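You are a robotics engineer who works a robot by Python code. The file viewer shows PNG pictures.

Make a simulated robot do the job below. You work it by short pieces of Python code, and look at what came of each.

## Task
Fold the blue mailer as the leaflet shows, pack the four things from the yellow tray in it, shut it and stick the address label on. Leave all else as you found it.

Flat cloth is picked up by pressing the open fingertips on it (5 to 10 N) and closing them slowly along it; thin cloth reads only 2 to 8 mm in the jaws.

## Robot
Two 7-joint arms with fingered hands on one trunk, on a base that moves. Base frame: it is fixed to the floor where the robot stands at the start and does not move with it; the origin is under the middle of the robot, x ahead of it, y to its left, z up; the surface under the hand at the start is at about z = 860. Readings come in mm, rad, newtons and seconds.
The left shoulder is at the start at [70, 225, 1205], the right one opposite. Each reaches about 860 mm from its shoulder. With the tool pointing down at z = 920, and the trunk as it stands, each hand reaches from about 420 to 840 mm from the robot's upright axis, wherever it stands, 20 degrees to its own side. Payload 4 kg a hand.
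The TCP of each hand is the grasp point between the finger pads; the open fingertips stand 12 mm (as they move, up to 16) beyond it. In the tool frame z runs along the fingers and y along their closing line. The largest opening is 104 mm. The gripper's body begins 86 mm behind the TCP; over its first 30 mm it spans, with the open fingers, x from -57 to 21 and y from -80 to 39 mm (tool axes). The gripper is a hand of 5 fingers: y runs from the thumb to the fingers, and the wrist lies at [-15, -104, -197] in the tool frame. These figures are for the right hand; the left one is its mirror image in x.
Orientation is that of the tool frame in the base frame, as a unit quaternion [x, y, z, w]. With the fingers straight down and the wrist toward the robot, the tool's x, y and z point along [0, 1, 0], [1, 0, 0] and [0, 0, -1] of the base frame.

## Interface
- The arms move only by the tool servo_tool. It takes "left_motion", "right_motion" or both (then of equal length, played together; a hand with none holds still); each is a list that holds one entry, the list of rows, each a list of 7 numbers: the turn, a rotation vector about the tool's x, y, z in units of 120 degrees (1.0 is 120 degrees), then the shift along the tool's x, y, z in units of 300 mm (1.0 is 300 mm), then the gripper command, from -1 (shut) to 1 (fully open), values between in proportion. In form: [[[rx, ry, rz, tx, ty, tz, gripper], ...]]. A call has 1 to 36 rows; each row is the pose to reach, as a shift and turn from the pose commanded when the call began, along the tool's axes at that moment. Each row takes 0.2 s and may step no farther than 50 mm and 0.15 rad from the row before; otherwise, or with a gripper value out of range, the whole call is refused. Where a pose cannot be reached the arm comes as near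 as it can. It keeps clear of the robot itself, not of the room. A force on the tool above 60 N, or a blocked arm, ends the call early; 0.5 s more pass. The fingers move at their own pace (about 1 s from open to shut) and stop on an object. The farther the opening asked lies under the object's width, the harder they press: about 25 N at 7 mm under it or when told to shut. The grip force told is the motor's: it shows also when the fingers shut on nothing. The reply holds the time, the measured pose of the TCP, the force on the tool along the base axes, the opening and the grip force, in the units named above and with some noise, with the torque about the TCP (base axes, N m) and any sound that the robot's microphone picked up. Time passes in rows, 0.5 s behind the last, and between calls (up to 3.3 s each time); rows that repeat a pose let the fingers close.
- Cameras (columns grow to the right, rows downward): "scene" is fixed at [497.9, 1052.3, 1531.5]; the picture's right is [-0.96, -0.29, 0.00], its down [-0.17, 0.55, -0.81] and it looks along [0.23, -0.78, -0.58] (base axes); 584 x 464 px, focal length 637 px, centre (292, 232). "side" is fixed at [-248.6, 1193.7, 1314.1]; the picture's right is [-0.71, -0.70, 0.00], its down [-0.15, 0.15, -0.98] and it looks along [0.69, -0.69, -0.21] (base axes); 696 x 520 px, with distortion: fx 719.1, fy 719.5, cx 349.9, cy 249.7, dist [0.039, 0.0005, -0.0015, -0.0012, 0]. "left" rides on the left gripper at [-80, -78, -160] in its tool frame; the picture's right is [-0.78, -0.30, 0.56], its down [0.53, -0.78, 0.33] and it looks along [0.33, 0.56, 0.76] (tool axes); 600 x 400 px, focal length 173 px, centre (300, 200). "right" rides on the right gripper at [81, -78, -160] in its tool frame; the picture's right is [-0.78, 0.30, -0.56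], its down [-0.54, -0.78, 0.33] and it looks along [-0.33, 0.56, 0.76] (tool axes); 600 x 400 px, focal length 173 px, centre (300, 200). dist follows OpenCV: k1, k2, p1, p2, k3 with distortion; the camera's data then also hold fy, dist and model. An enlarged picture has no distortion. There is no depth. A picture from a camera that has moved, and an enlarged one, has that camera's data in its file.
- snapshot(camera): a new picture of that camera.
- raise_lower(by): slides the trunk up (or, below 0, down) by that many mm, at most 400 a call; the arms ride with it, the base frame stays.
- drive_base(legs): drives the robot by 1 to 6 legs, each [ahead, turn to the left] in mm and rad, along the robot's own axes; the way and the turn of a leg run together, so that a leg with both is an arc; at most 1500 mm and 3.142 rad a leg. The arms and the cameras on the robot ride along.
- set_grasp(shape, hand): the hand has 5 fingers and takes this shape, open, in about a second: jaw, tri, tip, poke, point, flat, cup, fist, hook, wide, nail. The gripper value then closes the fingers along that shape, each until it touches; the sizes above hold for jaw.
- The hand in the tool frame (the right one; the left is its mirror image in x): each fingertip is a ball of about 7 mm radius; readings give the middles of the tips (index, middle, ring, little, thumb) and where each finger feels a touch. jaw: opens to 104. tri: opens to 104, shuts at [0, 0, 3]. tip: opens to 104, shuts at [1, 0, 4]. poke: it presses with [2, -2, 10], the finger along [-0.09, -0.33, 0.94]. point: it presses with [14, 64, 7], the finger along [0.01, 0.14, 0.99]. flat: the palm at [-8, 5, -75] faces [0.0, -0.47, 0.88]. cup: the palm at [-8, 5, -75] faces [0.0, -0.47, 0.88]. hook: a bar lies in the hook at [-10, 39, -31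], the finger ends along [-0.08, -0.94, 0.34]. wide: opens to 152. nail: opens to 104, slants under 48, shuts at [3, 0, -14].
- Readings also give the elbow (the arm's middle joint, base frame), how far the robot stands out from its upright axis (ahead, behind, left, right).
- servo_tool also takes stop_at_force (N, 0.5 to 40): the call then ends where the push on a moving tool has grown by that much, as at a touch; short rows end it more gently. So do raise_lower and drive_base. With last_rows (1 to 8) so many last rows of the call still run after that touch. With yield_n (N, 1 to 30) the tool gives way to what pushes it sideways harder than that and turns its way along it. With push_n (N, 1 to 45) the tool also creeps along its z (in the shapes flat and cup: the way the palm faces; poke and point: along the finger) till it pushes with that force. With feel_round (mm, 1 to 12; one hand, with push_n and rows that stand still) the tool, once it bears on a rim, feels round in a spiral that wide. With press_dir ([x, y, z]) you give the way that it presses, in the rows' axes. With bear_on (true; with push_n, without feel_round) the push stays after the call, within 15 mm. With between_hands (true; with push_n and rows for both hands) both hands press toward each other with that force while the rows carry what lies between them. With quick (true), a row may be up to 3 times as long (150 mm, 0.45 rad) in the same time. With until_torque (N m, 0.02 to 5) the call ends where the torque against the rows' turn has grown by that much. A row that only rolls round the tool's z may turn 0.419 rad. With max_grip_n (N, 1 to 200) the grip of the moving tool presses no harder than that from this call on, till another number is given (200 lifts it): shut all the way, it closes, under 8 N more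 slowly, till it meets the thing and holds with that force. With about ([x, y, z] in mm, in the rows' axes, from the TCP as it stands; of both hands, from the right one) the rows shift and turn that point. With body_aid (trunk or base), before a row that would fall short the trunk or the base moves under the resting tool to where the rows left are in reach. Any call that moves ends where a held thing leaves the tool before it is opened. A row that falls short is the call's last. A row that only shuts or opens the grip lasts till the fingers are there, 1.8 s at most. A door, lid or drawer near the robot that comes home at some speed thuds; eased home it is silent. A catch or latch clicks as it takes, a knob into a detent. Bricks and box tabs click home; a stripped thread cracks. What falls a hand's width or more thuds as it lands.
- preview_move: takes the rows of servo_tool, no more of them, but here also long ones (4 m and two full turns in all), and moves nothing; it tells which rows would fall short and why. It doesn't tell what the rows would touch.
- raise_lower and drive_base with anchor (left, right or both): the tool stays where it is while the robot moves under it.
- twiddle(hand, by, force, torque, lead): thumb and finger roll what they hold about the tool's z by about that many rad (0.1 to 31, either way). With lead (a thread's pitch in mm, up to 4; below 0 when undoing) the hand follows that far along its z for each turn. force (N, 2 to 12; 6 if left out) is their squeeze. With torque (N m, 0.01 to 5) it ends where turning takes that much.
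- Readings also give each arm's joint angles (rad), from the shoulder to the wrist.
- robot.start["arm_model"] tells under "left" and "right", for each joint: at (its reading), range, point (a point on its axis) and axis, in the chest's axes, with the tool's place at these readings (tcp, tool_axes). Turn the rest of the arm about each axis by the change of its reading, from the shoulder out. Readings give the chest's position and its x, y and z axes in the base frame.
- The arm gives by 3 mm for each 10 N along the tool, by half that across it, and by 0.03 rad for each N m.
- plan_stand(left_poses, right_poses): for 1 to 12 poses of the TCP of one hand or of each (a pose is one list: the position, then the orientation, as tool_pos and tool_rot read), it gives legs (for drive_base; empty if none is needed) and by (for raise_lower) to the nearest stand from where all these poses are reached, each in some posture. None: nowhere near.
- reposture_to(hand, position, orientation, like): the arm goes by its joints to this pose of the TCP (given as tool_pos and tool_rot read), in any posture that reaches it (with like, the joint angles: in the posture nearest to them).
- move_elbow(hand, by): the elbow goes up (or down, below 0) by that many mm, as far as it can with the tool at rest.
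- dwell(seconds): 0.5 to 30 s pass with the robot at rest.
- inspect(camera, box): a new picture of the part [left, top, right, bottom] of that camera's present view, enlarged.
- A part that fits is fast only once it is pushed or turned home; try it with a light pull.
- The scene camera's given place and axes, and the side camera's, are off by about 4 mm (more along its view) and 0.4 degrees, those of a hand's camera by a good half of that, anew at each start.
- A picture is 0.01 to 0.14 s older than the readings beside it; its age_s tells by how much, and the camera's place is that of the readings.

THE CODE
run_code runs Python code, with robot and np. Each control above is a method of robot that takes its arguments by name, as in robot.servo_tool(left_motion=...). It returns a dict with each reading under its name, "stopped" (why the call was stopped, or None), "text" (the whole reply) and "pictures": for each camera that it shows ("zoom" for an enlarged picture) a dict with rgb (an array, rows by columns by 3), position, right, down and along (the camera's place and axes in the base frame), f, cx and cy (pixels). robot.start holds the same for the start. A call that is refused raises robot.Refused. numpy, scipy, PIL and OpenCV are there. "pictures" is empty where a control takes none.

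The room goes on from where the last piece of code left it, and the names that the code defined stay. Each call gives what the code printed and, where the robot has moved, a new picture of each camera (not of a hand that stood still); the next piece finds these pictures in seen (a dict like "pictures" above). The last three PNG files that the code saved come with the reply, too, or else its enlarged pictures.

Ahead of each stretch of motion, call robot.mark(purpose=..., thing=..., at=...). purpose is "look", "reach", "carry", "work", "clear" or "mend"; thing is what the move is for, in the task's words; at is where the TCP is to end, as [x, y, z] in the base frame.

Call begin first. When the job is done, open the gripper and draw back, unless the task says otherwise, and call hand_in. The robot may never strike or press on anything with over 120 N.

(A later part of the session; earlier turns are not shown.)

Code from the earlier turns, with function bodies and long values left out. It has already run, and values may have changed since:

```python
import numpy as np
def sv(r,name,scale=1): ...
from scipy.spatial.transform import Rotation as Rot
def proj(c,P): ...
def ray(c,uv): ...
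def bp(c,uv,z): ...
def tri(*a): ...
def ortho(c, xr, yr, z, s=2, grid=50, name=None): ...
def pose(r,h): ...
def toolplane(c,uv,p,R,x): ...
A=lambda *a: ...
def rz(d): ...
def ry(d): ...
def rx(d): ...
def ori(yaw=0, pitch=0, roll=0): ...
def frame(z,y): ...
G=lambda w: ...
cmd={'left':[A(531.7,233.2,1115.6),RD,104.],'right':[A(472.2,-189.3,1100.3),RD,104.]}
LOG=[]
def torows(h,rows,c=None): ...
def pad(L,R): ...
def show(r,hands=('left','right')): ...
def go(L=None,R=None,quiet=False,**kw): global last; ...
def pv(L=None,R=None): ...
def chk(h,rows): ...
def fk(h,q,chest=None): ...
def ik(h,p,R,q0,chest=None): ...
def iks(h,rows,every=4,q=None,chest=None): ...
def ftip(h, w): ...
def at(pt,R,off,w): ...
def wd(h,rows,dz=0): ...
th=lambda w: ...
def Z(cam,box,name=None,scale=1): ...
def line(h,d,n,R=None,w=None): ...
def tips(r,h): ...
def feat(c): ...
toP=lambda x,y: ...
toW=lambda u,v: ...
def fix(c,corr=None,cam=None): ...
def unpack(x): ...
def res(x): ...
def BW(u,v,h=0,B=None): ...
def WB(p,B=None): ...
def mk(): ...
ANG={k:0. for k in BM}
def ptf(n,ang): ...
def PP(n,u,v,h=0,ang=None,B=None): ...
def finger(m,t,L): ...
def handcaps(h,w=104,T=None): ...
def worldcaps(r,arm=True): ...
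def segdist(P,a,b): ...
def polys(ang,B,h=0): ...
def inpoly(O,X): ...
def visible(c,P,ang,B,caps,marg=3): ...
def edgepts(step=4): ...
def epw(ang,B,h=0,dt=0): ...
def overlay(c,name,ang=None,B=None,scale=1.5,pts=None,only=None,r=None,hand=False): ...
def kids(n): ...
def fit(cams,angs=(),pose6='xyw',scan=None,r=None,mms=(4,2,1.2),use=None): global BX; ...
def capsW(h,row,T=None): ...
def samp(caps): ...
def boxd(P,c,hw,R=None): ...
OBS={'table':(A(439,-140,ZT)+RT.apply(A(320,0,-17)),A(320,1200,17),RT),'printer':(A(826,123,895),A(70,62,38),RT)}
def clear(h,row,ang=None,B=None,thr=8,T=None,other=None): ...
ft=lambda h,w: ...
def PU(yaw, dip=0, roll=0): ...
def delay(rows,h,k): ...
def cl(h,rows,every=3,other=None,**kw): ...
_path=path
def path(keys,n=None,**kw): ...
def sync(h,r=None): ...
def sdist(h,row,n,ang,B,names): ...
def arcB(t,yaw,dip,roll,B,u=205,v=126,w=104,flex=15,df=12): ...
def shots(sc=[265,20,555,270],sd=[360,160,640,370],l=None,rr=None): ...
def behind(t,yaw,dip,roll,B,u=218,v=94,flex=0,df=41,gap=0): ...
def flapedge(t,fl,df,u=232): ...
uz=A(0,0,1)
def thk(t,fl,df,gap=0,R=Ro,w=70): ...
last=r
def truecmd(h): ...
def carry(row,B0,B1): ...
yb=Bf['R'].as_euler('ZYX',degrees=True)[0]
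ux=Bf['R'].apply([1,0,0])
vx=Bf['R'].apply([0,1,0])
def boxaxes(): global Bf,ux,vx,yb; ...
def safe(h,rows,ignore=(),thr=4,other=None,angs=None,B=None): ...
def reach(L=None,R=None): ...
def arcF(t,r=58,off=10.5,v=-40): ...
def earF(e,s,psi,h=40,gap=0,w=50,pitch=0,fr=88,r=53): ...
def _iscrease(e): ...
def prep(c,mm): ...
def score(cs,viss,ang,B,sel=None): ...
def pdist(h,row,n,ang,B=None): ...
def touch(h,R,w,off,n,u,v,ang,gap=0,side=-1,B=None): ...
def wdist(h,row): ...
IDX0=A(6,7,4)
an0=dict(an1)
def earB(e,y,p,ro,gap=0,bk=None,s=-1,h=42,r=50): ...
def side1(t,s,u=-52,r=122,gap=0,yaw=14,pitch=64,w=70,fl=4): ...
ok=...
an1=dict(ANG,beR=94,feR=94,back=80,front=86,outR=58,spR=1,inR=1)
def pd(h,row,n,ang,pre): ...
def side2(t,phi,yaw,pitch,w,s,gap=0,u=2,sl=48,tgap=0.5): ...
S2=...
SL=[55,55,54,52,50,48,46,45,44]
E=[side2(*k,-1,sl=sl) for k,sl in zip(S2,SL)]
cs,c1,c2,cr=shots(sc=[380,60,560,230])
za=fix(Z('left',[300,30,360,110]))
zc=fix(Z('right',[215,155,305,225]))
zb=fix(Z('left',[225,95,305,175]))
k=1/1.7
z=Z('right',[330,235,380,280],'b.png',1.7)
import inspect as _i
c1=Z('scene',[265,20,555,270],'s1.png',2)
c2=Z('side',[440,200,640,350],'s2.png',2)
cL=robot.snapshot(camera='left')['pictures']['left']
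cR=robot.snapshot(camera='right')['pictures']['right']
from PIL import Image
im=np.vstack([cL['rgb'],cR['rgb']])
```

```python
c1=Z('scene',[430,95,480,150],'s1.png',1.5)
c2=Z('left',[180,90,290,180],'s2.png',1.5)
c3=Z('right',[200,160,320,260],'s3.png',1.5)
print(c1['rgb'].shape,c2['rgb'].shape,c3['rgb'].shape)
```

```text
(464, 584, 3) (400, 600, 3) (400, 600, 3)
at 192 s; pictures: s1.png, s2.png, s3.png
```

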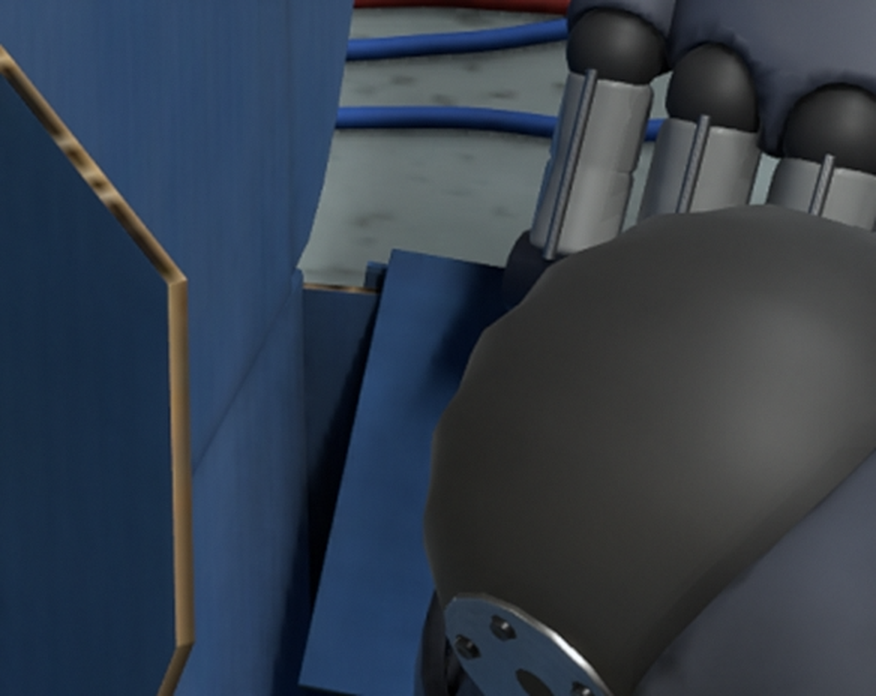

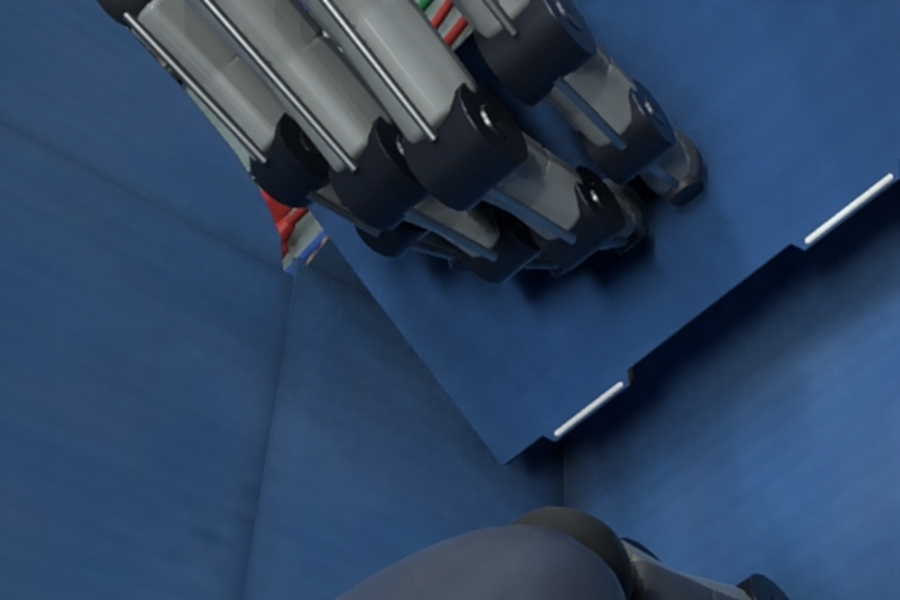

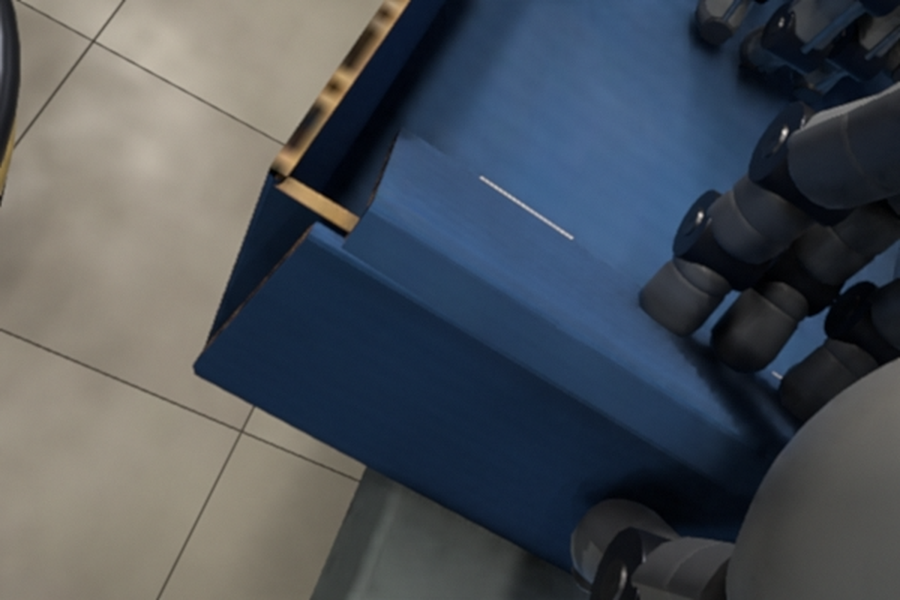

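```python
ANG.update(outR=88,spR=49,inR=89,feR=91,beR=91)
cams=shots()
print(type(cams),len(cams))
import dis
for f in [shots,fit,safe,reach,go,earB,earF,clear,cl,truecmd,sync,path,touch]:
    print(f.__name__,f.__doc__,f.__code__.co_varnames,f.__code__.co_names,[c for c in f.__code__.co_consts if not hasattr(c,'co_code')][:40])
cs=list(cams.values()) if isinstance(cams,dict) else cams
overlay(cs[0],'o1.png');overlay(cs[1],'o2.png')
```

```text
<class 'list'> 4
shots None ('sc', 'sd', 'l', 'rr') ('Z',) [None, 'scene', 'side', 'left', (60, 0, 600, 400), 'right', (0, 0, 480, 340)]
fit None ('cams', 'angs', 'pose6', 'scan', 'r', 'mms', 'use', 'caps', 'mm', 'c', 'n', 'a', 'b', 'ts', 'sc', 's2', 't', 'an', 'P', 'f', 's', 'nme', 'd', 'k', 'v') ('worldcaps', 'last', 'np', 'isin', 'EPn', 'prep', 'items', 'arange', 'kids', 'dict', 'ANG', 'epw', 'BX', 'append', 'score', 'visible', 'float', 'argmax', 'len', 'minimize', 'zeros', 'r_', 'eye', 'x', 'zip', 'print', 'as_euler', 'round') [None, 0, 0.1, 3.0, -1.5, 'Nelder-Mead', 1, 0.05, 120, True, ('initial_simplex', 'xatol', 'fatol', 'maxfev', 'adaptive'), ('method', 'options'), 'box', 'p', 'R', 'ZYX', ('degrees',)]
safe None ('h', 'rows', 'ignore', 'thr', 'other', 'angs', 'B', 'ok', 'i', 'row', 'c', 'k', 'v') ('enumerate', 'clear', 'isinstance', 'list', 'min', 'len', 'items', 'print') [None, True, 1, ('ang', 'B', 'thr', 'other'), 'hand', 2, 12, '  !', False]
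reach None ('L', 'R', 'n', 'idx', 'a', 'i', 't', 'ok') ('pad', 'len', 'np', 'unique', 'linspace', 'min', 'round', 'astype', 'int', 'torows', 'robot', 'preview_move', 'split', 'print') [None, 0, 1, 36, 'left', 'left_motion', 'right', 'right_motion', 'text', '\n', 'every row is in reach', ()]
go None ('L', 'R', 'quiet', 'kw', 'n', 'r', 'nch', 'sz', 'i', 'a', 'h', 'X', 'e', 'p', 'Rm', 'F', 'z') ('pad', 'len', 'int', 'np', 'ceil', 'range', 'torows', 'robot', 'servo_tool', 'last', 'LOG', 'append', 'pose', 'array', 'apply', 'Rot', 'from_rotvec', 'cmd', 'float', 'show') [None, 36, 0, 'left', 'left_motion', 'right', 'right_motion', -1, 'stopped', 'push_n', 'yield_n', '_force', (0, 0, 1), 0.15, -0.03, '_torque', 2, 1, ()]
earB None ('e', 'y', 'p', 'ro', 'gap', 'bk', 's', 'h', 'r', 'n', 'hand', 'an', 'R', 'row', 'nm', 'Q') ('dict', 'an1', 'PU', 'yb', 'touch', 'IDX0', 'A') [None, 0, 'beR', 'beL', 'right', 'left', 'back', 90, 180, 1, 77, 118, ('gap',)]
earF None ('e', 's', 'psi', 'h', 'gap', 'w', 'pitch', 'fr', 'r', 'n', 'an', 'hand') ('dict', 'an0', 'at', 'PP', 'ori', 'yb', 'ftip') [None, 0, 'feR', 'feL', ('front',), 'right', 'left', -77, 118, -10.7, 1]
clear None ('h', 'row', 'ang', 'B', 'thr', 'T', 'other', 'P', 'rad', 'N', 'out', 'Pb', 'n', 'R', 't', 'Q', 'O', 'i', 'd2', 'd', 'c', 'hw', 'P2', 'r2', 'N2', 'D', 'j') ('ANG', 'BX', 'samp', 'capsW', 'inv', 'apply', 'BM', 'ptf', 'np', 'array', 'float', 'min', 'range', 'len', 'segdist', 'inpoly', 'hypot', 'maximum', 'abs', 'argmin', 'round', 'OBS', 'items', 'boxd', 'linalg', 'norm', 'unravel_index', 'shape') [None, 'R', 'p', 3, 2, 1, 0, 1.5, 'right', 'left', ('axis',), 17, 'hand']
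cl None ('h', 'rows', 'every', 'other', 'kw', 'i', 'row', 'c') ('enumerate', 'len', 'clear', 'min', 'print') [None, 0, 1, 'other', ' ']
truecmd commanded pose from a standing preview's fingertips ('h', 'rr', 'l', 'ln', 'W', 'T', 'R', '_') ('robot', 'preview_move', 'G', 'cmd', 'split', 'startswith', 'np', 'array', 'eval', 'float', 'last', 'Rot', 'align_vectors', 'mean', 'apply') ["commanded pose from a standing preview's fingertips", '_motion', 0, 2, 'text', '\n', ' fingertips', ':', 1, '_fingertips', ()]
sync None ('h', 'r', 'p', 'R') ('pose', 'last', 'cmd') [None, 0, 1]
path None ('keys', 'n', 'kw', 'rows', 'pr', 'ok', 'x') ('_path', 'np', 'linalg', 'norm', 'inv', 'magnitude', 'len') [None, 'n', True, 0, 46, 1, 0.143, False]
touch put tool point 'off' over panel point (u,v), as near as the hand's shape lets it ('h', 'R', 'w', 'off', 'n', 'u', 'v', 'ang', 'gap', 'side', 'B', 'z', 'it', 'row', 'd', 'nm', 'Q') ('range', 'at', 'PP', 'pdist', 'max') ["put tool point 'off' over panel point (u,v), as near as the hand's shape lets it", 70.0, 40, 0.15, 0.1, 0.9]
at 194 s; pictures: o1.png, o2.png
```

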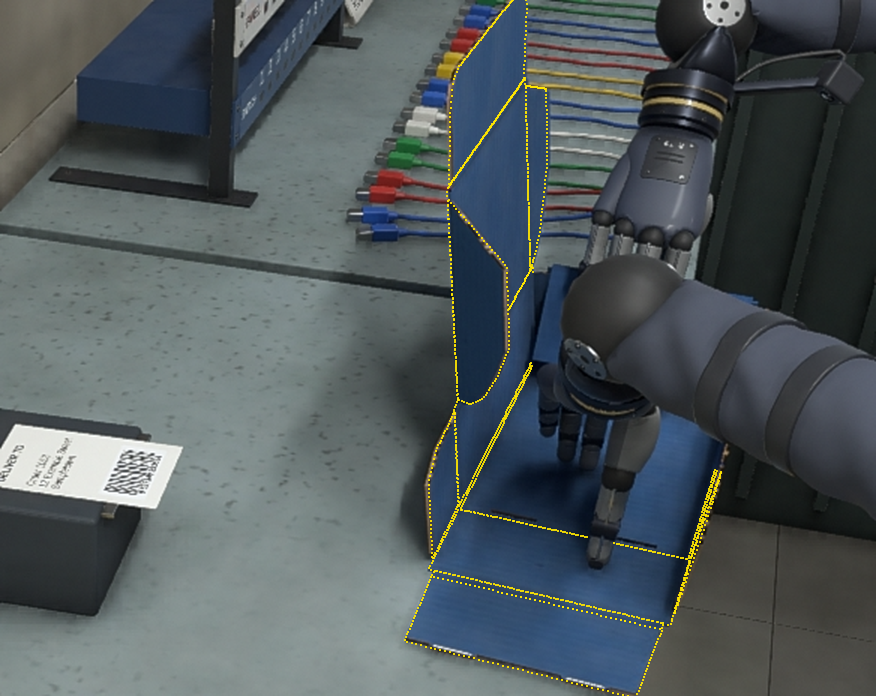

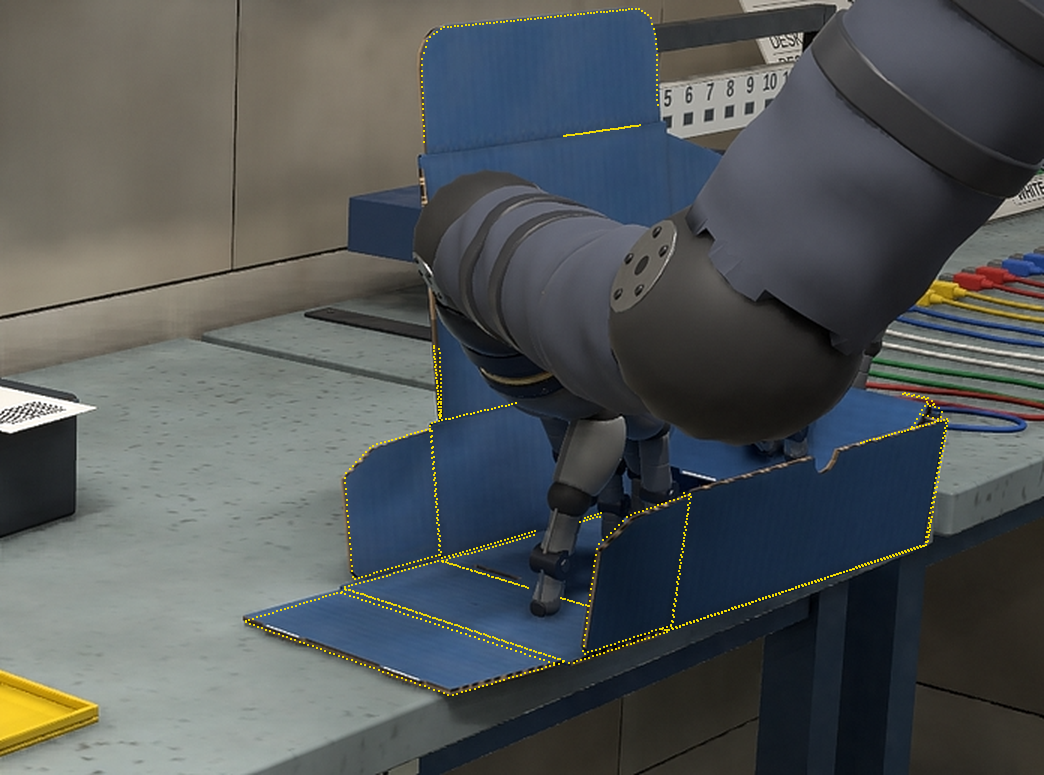

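```python
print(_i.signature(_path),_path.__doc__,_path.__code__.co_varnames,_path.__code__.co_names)
boxaxes();print(yb,ux,vx,uz)
print(IDX0, ftip('left',104),ftip('left',50),ftip('left',0), ft('left',50), th(50))
print('before',cmd['left'][0],cmd['right'][0])
x=truecmd('left');print(x);x=truecmd('right');print(x)
print('after',cmd['left'][0],cmd['right'][0])
print(clear('left',cmd['left'],thr=30))
print(OBS)
for e,y,p,ro in [(0,63,45,20),(30,64,45,20),(60,62,45,20),(92,57,45,18),(125,50,45,14)]:
    o=earB(e,y,p,ro,s=1)
    print(e,type(o),len(o), WB(o[0][0]), np.round(o[0][1].as_matrix(),2).tolist(), o[0][2], o[2:])
print(LOG[-3:][0].keys() if isinstance(LOG[-1],dict) else type(LOG[-1]))
```

```text
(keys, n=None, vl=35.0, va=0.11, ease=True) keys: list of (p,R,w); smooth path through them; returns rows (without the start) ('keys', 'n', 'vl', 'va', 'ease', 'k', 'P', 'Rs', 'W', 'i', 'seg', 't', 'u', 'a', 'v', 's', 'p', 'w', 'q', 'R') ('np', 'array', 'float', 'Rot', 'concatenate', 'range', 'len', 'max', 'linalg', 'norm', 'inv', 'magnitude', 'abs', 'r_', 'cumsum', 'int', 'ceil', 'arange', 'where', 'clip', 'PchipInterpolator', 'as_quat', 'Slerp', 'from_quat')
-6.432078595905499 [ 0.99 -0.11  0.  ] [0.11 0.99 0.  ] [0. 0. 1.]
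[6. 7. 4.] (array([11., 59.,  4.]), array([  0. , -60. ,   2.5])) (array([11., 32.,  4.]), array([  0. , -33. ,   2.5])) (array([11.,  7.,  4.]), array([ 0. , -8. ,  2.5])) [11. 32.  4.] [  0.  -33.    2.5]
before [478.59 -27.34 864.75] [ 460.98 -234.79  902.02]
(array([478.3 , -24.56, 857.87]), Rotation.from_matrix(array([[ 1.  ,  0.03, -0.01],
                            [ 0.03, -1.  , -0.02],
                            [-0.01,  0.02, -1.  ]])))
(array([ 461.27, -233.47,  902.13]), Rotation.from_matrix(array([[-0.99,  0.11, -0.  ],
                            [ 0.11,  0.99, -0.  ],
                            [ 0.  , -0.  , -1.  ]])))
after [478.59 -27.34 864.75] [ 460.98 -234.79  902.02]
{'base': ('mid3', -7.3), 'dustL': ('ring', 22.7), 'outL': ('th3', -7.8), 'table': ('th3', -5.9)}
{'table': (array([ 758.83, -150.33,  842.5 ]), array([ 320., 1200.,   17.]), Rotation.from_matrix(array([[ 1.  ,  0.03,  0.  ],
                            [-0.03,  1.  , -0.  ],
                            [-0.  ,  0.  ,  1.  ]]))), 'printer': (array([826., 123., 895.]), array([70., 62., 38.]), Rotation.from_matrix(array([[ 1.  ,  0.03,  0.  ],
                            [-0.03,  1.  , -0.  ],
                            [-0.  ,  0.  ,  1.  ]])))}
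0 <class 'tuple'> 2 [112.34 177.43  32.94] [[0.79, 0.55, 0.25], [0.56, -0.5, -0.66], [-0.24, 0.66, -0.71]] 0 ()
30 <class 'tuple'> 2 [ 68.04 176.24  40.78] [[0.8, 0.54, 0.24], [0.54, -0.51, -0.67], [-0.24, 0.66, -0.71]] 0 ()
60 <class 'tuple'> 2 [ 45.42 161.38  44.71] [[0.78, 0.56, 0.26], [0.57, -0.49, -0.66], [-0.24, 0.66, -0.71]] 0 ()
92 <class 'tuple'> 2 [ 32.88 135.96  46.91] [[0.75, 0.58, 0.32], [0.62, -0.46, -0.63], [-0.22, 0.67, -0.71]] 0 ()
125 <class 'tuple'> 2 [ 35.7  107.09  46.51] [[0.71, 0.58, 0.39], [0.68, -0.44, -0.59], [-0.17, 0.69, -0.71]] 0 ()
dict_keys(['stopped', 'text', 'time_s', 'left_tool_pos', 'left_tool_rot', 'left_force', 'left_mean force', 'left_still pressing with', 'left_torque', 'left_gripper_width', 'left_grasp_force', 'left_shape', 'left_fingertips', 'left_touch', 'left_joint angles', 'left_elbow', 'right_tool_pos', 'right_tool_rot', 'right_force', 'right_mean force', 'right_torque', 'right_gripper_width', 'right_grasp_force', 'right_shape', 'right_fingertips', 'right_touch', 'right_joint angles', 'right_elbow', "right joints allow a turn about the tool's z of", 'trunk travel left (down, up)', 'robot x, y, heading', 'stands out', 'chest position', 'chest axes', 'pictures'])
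at 197 s; pictures: scene, side
```

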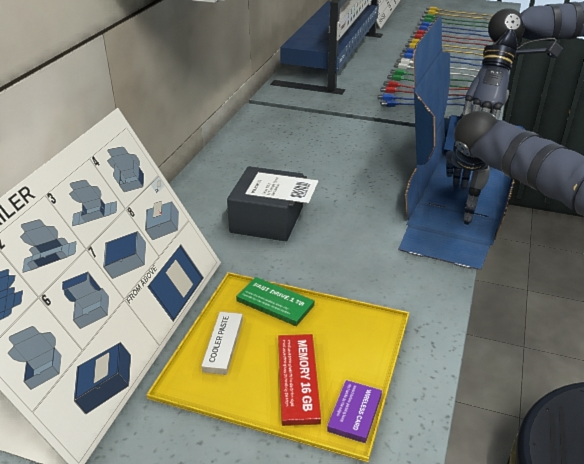

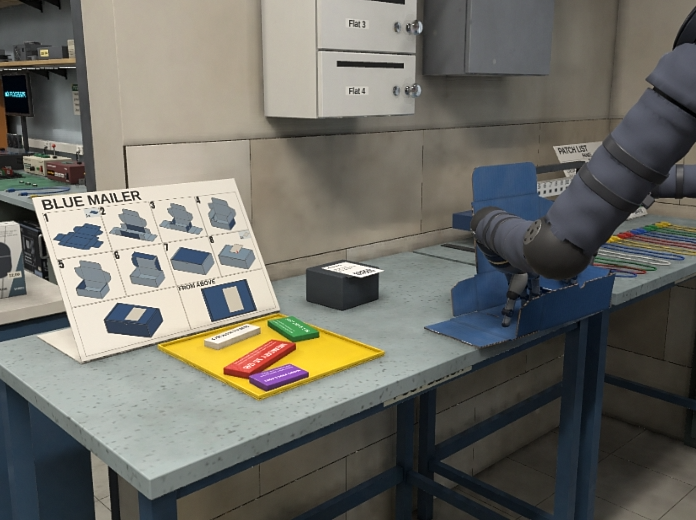

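```python
p,R=truecmd('left'); cmd['left']=[p,R,104.]
p,R=truecmd('right'); cmd['right']=[p,R,0]
Rpose=list(pose(last,'right'))+[37]
def dpush(d,lid,yaw,pitch=62,gap=0,u=218,v=164):
    an=dict(ANG,dustL=d,lid=lid)
    R=ori(yb+yaw,pitch)
    o=touch('left',R,0,A([3,7,4]),'dustL',u,v,an,gap=gap,side=1)
    return o,an
for d,lid,yaw in [(45,-1,12),(30,-10,10),(10,-15,6),(-20,-18,0)]:
    o,an=dpush(d,lid,yaw)
    row=o[0]
    print(d,WB(row[0]),o[1:],clear('left',row,ang=an,thr=15,other=Rpose),wdist('left',row))
```

```text
Traceback (most recent call last):
  File "code69", line 10, in <module>
    o,an=dpush(d,lid,yaw)
         ~~~~~^^^^^^^^^^^
  File "code69", line 7, in dpush
    o=touch('left',R,0,A([3,7,4]),'dustL',u,v,an,gap=gap,side=1)
  File "code53", line 39, in touch
    row=at(PP(n,u,v,side*z,ang,B),R,off,w); d,nm,Q=pdist(h,row,n,ang,B)
                                                   ~~~~~^^^^^^^^^^^^^^^
  File "code53", line 32, in pdist
    B=B or BX; P,rad,N=samp(capsW(h,row)); R,t=ptf(n,ang); Q=(B['R'].inv().apply(P-B['p'])-t)@R; O=np.array(BM[n][3],float)
                                                              ~~~~~~~~~~~~~~~~~~^^^^^^^^^^
ValueError: Expected input of shape (3,) or (P, 3), got (201, 1, 3).
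at 199 s; pictures: scene, side
```

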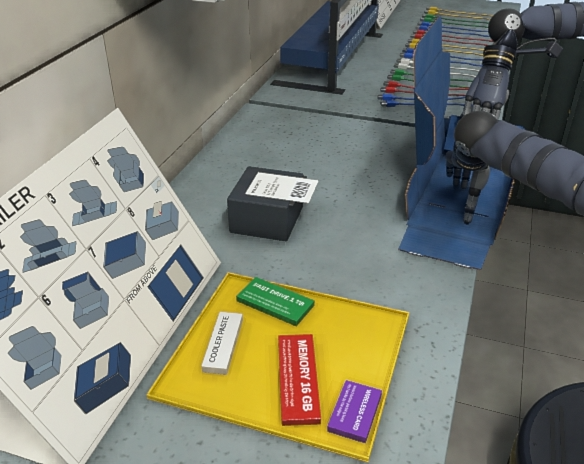

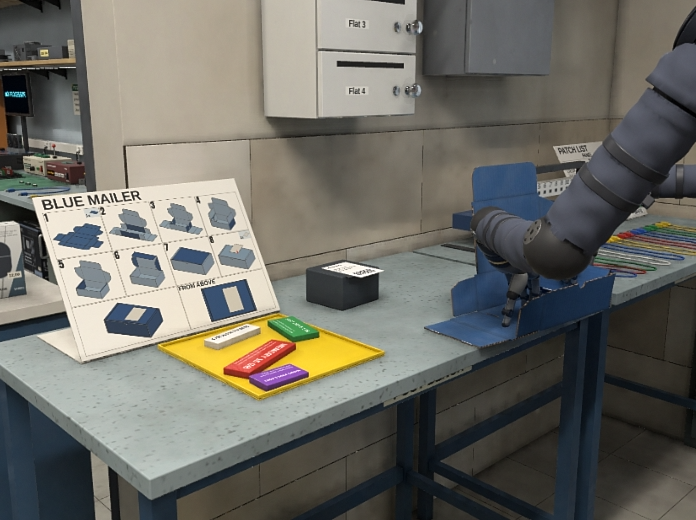

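```python
def dpush(d,lid,yaw,pitch=62,gap=0,u=218,v=164):
    an=dict(ANG,dustL=d,lid=lid)
    R=ori(yb+yaw,pitch)
    o=touch('left',R,0,A(3,7,4),'dustL',u,v,an,gap=gap,side=1)
    return o,an
for d,lid,yaw in [(45,-1,12),(30,-10,10),(10,-15,6),(-20,-18,0)]:
    o,an=dpush(d,lid,yaw)
    row=o[0]
    print(d,WB(row[0]),o[1:],clear('left',row,ang=an,thr=15,other=Rpose),wdist('left',row))
```

```text
45 [ 47.19 135.52 142.67] ('mid3', array([217.72, 170.69,   7.39])) {'dustL': ('mid3', 0.1)} 497.5832879428247
30 [ 68.7  147.54 143.91] ('mid3', array([217.56, 171.48,   7.37])) {'dustL': ('mid3', 0.1)} 501.25903878897304
10 [ 91.77 158.1  137.4 ] ('mid3', array([217.67, 171.97,   7.36])) {'dustL': ('mid3', 0.1)} 510.99916984937477
-20 [118.01 161.31 125.21] ('idx3', array([218.  , 155.54,   7.36])) {'feL': ('wrist', 11.0), 'dustL': ('idx3', 0.1)} 529.8569050392674
at 199 s; pictures: none, as the robot has not moved
```

```python
K=[dpush(d,lid,yaw,pitch=52,v=160)[0][0] for d,lid,yaw in [(45,-1,12),(30,-10,10),(10,-15,6),(-22,-18,2)]]
pre=dpush(45,-1,12,pitch=52,v=160,gap=14)[0][0]
c0=cmd['left']
k1=[c0[0]+A(-3,0,45),c0[1],90]
k2=[BW(-25,100,118),ori(yb-55,16),40]
k3=[BW(-5,118,140),ori(yb-8,42),0]
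rowsA=path([c0,k1,k2,k3,pre],vl=30,va=0.11)
rowsB=path([pre]+K,vl=10)
print(len(rowsA),len(rowsB))
ok=safe('left',rowsA[3:],thr=8,other=Rpose,ignore=())
print(ok, reach(L=rowsA+rowsB))
cl('left',rowsA,every=2,other=Rpose,thr=25)
```

```text
24 13
Traceback (most recent call last):
  File "code71", line 10, in <module>
    ok=safe('left',rowsA[3:],thr=8,other=Rpose,ignore=())
  File "code50", line 7, in safe
    c=clear(h,row,ang=angs[i] if isinstance(angs,list) else angs,B=B,thr=thr,other=None if other is None else other[min(i,len(other)-1)])
  File "code21", line 26, in clear
    P2,r2,N2=samp(capsW('left' if h=='right' else 'right',other)); D=np.linalg.norm(P[:,None]-P2[None],axis=2)-rad[:,None]-r2[None]; i,j=np.unravel_index(D.argmin(),D.shape)
                  ~~~~~^^^^^^^^^^^^^^^^^^^^^^^^^^^^^^^^^^^^^^^^^
  File "code21", line 3, in capsW
    p,R,w=row; return [(n,p+R.apply(a),p+R.apply(b),rad) for n,a,b,rad in handcaps(h,w,T)]
                            ^^^^^^^
AttributeError: 'numpy.float64' object has no attribute 'apply'
at 199 s; pictures: none, as the robot has not moved
```

```python
ok=safe('left',rowsA[3:],thr=8,other=[Rpose],ignore=())
print(ok, reach(L=rowsA+rowsB))
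cl('left',rowsA,every=2,other=[Rpose],thr=25)
```

```text
True True
  left 0 {'base': ('ring3', -7.3), 'dustL': ('ring', 21.8), 'outL': ('th3', -7.8), 'table': ('th3', -8.8)}
  left 2 {'base': ('mid3', 16.2), 'outL': ('th3', 15.8), 'table': ('th3', 18.8)}
  left 20 {'dustL': ('ring2', 22.4)}
  left 22 {'dustL': ('ring3', 14.4)}
  left 23 {'dustL': ('ring3', 13.4)}
at 201 s; pictures: scene, side
```

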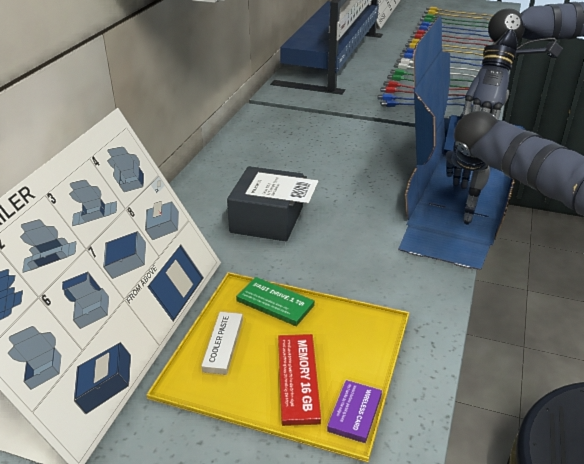

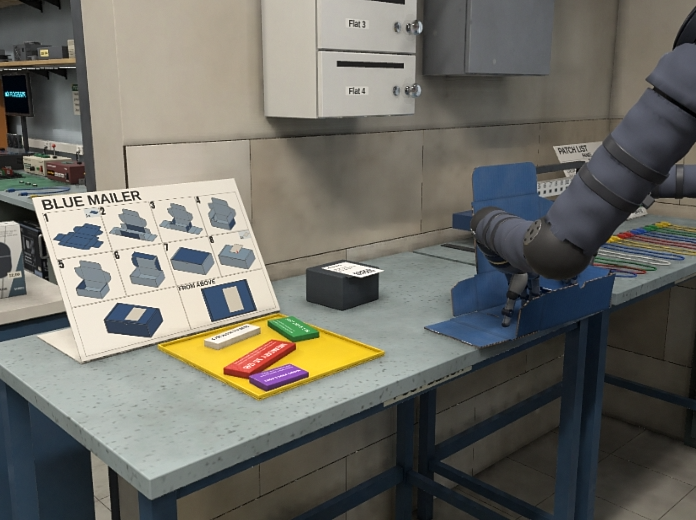

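```python
k1=[c0[0]+A(-2,0,45),c0[1],104]
rowsA=path([c0,k1,k2,k3,pre],vl=30,va=0.11)
if safe('left',rowsA[3:],thr=8,other=[Rpose]):
    robot.mark(purpose='mend',thing='left dust flap of the blue mailer',at=[float(x) for x in pre[0]])
    r=go(L=rowsA)
    print(pose(last,'left')[0]-pre[0])
    cams=shots()
    fit(cams,angs=('back','front','lid','dustL'))
    overlay(cams[0],'o1.png');overlay(cams[1],'o2.png')
```

```text
t 208.3 stopped: None
  left p [ 531.7   -8.2 1008.6] dp [ 0.4  -0.16  0.33] dR [ 0.  -0.1 -0.1] F [0.1, -0.2, 0.0] T [0.01, 0.01, 0.03] w 0.3 gf 25.3 q [ 0.36  0.19 -1.22  1.63 -1.14 -1.29  1.55]
  right p [ 465.7 -227.9  914.2] dp [ 4.43  5.57 12.07] dR [ 1.1 -0.7  0.1] F [-1.1, 6.4, 21.7] T [0.55, -0.11, 0.08] w 37.3 gf 5.3 q [ 0.38  0.76 -0.59  1.54  1.44 -1.2  -1.21]
   | right_touch: [[5.6, 22.9, 6.6], [-12.9, 26.3, 10.7], [-29.5, 21.9, 6.1], -, [0.0, -14.2, 2.5]]
   | left joints allow a turn about the tool's z of: [3.84, -0.698]
[ 0.4  -0.16  0.33]
box [ 482.7  -122.05  862.5 ] [-6.24  0.    0.  ] {'front': np.float64(86.5), 'back': np.float64(81.4), 'lid': np.float64(-0.3), 'tuck': np.float64(4.0), 'beL': np.float64(0.9), 'dustL': np.float64(44.3), 'feR': 91, 'beR': 91, 'outR': 88, 'spR': 49, 'inR': 89}
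at 208 s; pictures: scene, left, side, o1.png, o2.png
```

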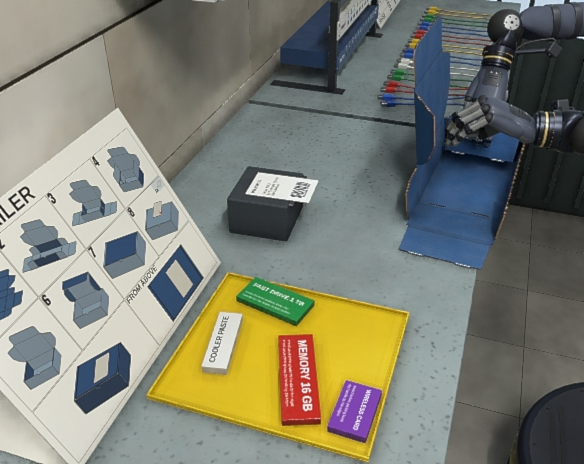

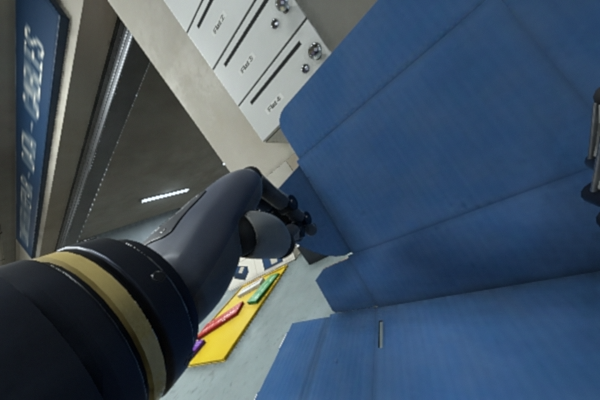

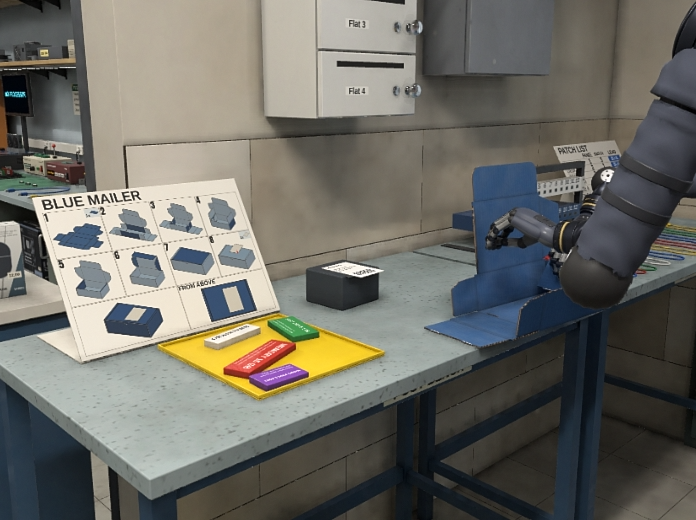

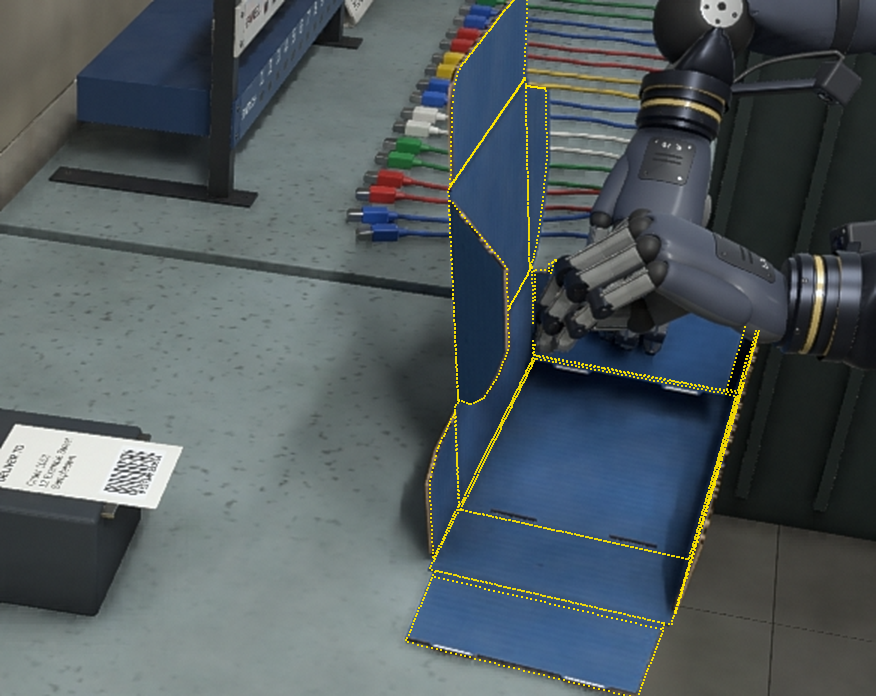

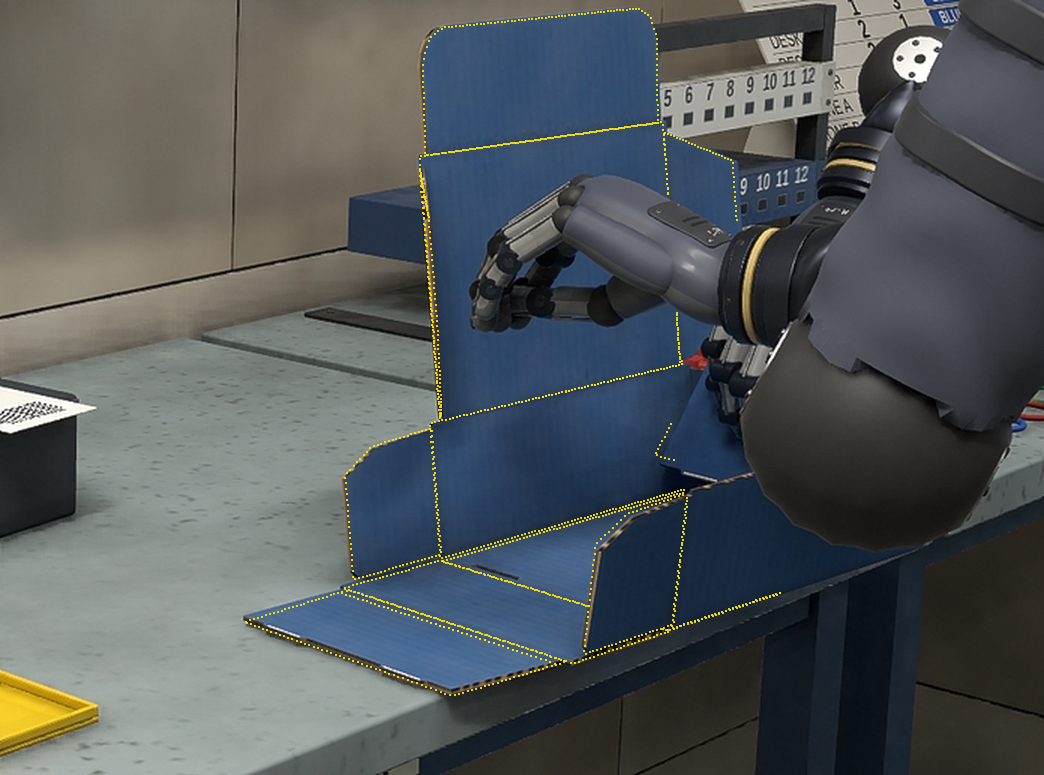

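```python
rowsB=path([cmd['left']]+K,vl=11)
robot.mark(purpose='mend',thing='left dust flap of the blue mailer',at=[float(x) for x in K[-1][0]])
r=go(L=rowsB)
cams=shots()
ANG.update(dustL=-10,lid=-15)
fit(cams,angs=('back','lid','tuck','dustL'),scan={'lid':(-45,10),'dustL':(-40,50)})
overlay(cams[0],'o1.png');overlay(cams[1],'o2.png')
```

```text
t 211.2 stopped: None
  left p [617.2  20.9 990.3] dp [ 0.35 -0.24  1.29] dR [-0.1 -0.1  0. ] F [-1.9, 1.3, 1.3] T [0.03, -0.01, -0.01] w 0.3 gf 25.4 q [ 0.51  0.3  -1.19  1.46 -1.07 -0.95  1.74]
  right p [ 465.  -229.5  912.2] dp [ 3.73  3.97 10.07] dR [ 0.8 -0.7 -0.1] F [-0.3, 4.3, 20.3] T [0.47, -0.05, 0.01] w 37.2 gf 4.9 q [ 0.38  0.76 -0.59  1.54  1.44 -1.2  -1.2 ]
   | right_touch: [[6.4, 24.1, 6.8], [-9.9, 26.3, 11.1], [-28.3, 21.0, 3.8], -, [0.2, -14.1, 1.6]]
   | left joints allow a turn about the tool's z of: [2.094, -1.047]
box [ 486.36 -122.62  862.5 ] [-8.02  0.    0.  ] {'front': np.float64(86.5), 'back': np.float64(81.3), 'lid': np.float64(-5.5), 'tuck': np.float64(0.9), 'beL': np.float64(0.9), 'dustL': np.float64(-23.2), 'feR': 91, 'beR': 91, 'outR': 88, 'spR': 49, 'inR': 89}
at 211 s; pictures: scene, left, side, o1.png, o2.png
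```

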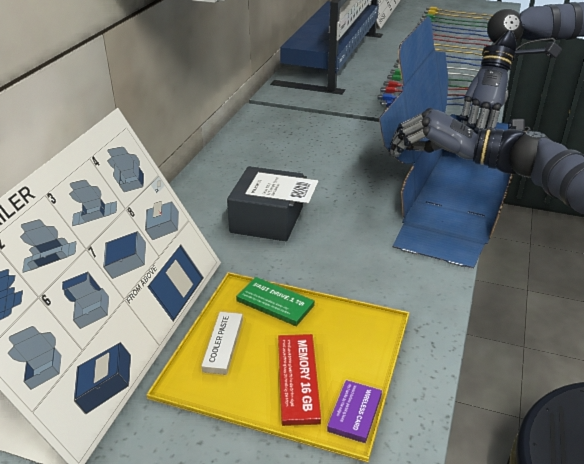

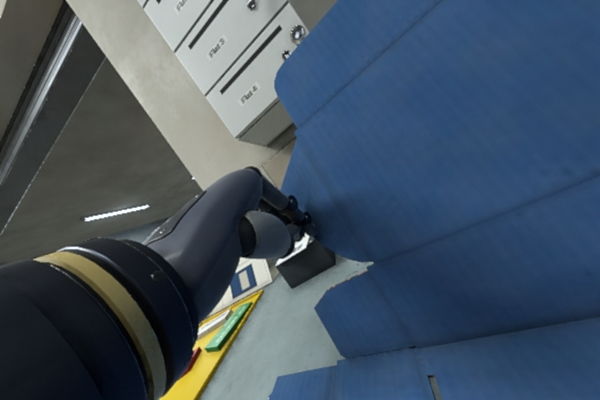

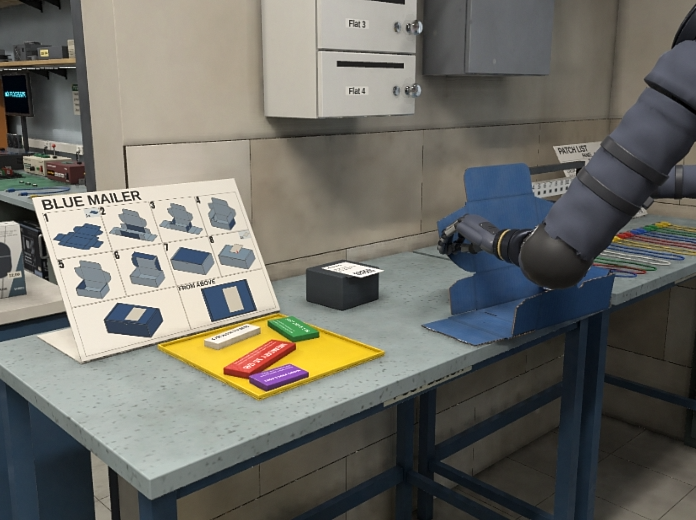

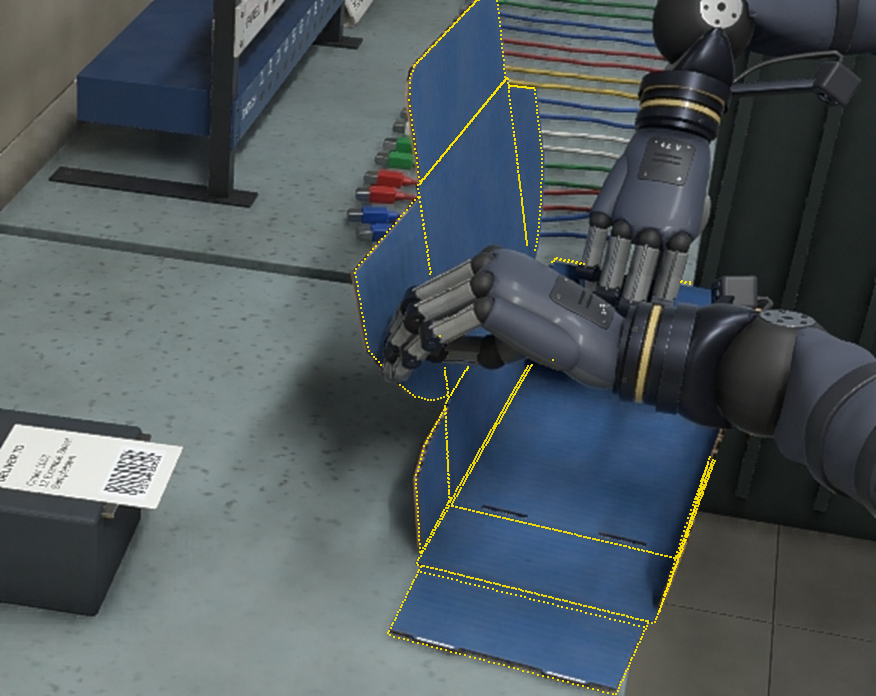

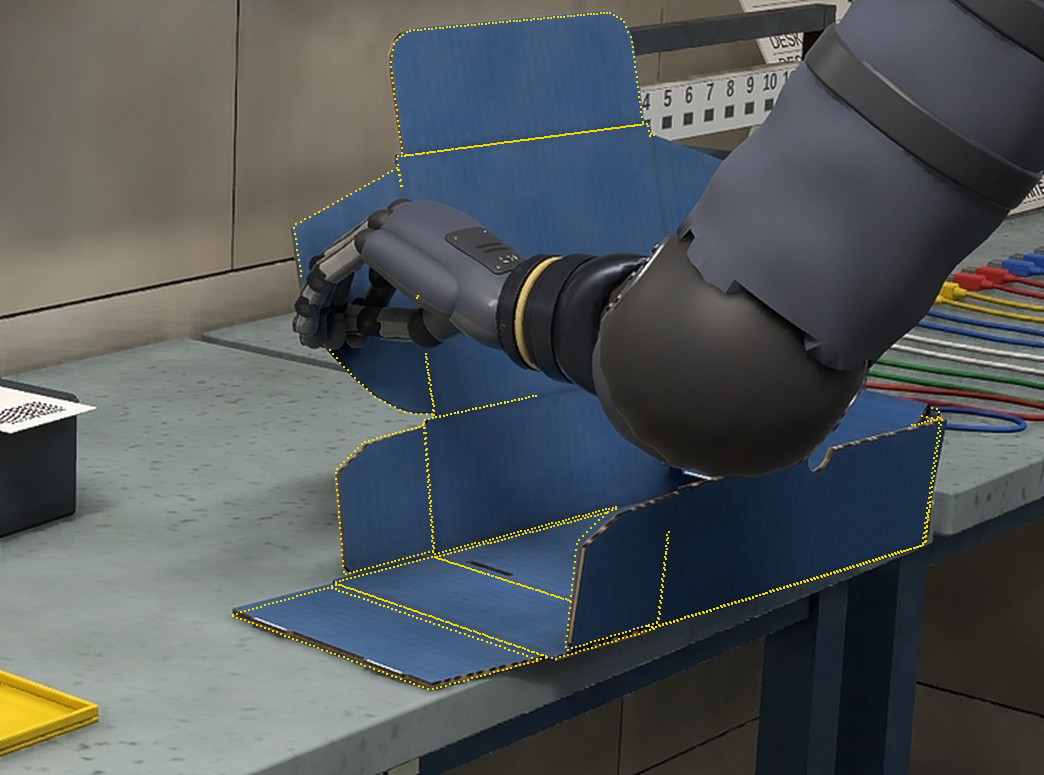

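```python
boxaxes()
Rpose=list(pose(last,'right'))+[37]
an1=dict(ANG,dustL=6,lid=-1,tuck=2)
keysB=[(0,63,45,20),(30,64,45,20),(60,62,45,20),(92,57,45,18),(119,51,45,14)]
KB=[earB(*k,s=1,bk=81) for k in keysB]
for k,(row,an) in zip(keysB,KB):
    print(k,WB(row[0]),clear('left',row,ang=an,thr=15,other=Rpose),round(wdist('left',row)))
preB=earB(*keysB[0],gap=12,s=1,bk=81)[0]
c0=cmd['left']
ka=[BW(88,178,122),ori(yb-8,50),0]
kb=[BW(82,228,100),ori(yb-32,47),0]
Rm=Rot.from_rotvec((preB[1]*kb[1].inv()).as_rotvec()*0.7)*kb[1]
kc=[BW(118,222,52),Rm,0]
rowsA=path([c0,ka,kb,kc,preB],vl=24,va=0.11)
print(len(rowsA))
cl('left',rowsA,every=1,other=[Rpose],thr=20,ang=an1)
rowsB=path([preB]+[k[0] for k in KB],vl=11)
print(len(rowsB),reach(L=rowsA+rowsB))
```

```text
(0, 63, 45, 20) [111.8  177.43  33.55] {'beL': ('th2', 0.1)} 615
(30, 64, 45, 20) [ 66.93 176.04  40.69] {'beL': ('idx2', 0.0)} 579
(60, 62, 45, 20) [ 44.59 161.38  44.17] {'beL': ('idx3', 0.1)} 554
(92, 57, 45, 18) [ 32.01 135.96  46.17] {'beL': ('idx3', 0.1)} 534
(119, 51, 45, 14) [ 33.18 112.15  46.11] {'beL': ('idx3', 0.1)} 528
14
  left 0 {'dustL': ('mid1', -9.5)}
  left 1 {'dustL': ('idx2', -8.5)}
  left 2 {'dustL': ('idx3', -7.3)}
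  left 3 {'dustL': ('idx2', -4.2)}
  left 4 {'dustL': ('idx2', 10.3)}
  left 12 {'beL': ('th2', 15.5)}
  left 13 {'beL': ('th2', 13.2), 'table': ('th3', 18.9)}
17 True
at 211 s; pictures: scene, side
```

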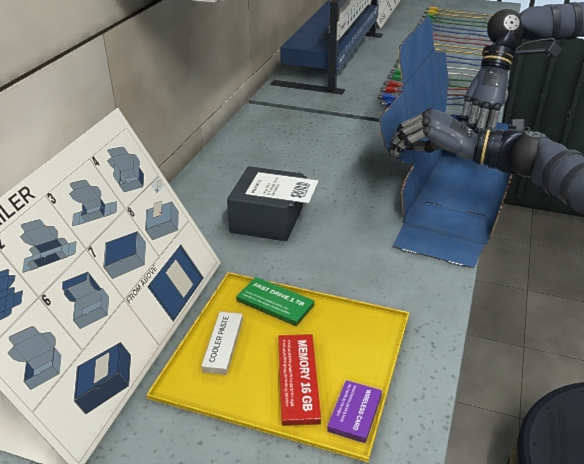

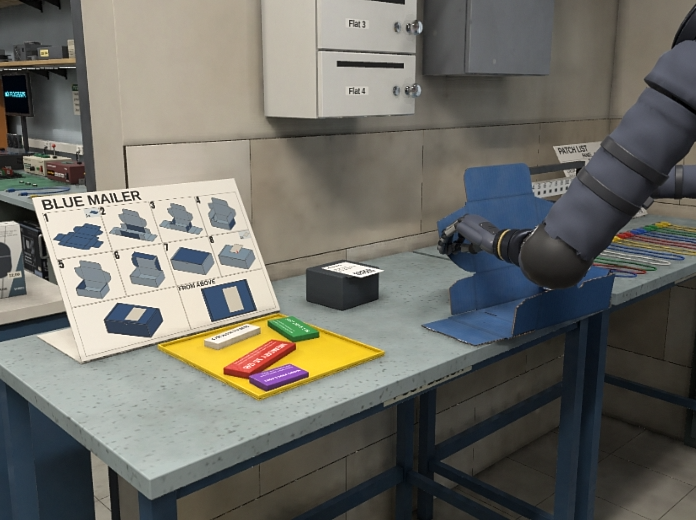

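```python
ka=[BW(76,170,124),ori(yb-8,50),0]
kb=[BW(80,228,100),ori(yb-32,47),0]
rowsA=path([c0,ka,kb,kc,preB],vl=24,va=0.11)
if safe('left',rowsA[4:],thr=8,other=[Rpose],angs=an1) and reach(L=rowsA):
    robot.mark(purpose='reach',thing='left back ear of the blue mailer',at=[float(x) for x in preB[0]])
    r=go(L=rowsA)
    cams=shots()
    ANG.update(dustL=3,lid=-1)
    fit(cams,angs=('back','lid','tuck','dustL','beL'),scan={'dustL':(-30,40)})
    overlay(cams[0],'o1.png');overlay(cams[1],'o2.png')
```

```text
t 215.3 stopped: None
  left p [636.7  35.3 895.6] dp [-0.21 -0.04  1.96] dR [ 0.3 -0.2  0.3] F [-0.5, 0.0, 0.2] T [-0.01, 0.02, 0.01] w 0.3 gf 25.2 q [ 0.65  0.15 -0.59  0.56 -0.87  0.85  1.35]
  right p [ 464.7 -229.5  910.4] dp [3.43 3.97 8.27] dR [ 0.8 -0.5 -0.1] F [0.0, 4.4, 19.4] T [0.45, -0.05, -0.03] w 37.1 gf 5.2 q [ 0.38  0.76 -0.59  1.54  1.44 -1.2  -1.2 ]
   | right_touch: [[6.0, 22.7, 7.0], [-8.9, 26.5, 10.0], [-28.7, 20.2, 3.9], -, [-0.2, -14.1, 1.9]]
   | left joints allow a turn about the tool's z of: [0.0, -0.698]
box [ 486.24 -123.14  862.5 ] [-8.28  0.    0.  ] {'front': np.float64(86.5), 'back': np.float64(81.4), 'lid': np.float64(-1.4), 'tuck': np.float64(-1.9), 'beL': np.float64(2.0), 'dustL': np.float64(-5.3), 'feR': 91, 'beR': 91, 'outR': 88, 'spR': 49, 'inR': 89}
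at 215 s; pictures: scene, left, side, o1.png, o2.png
```

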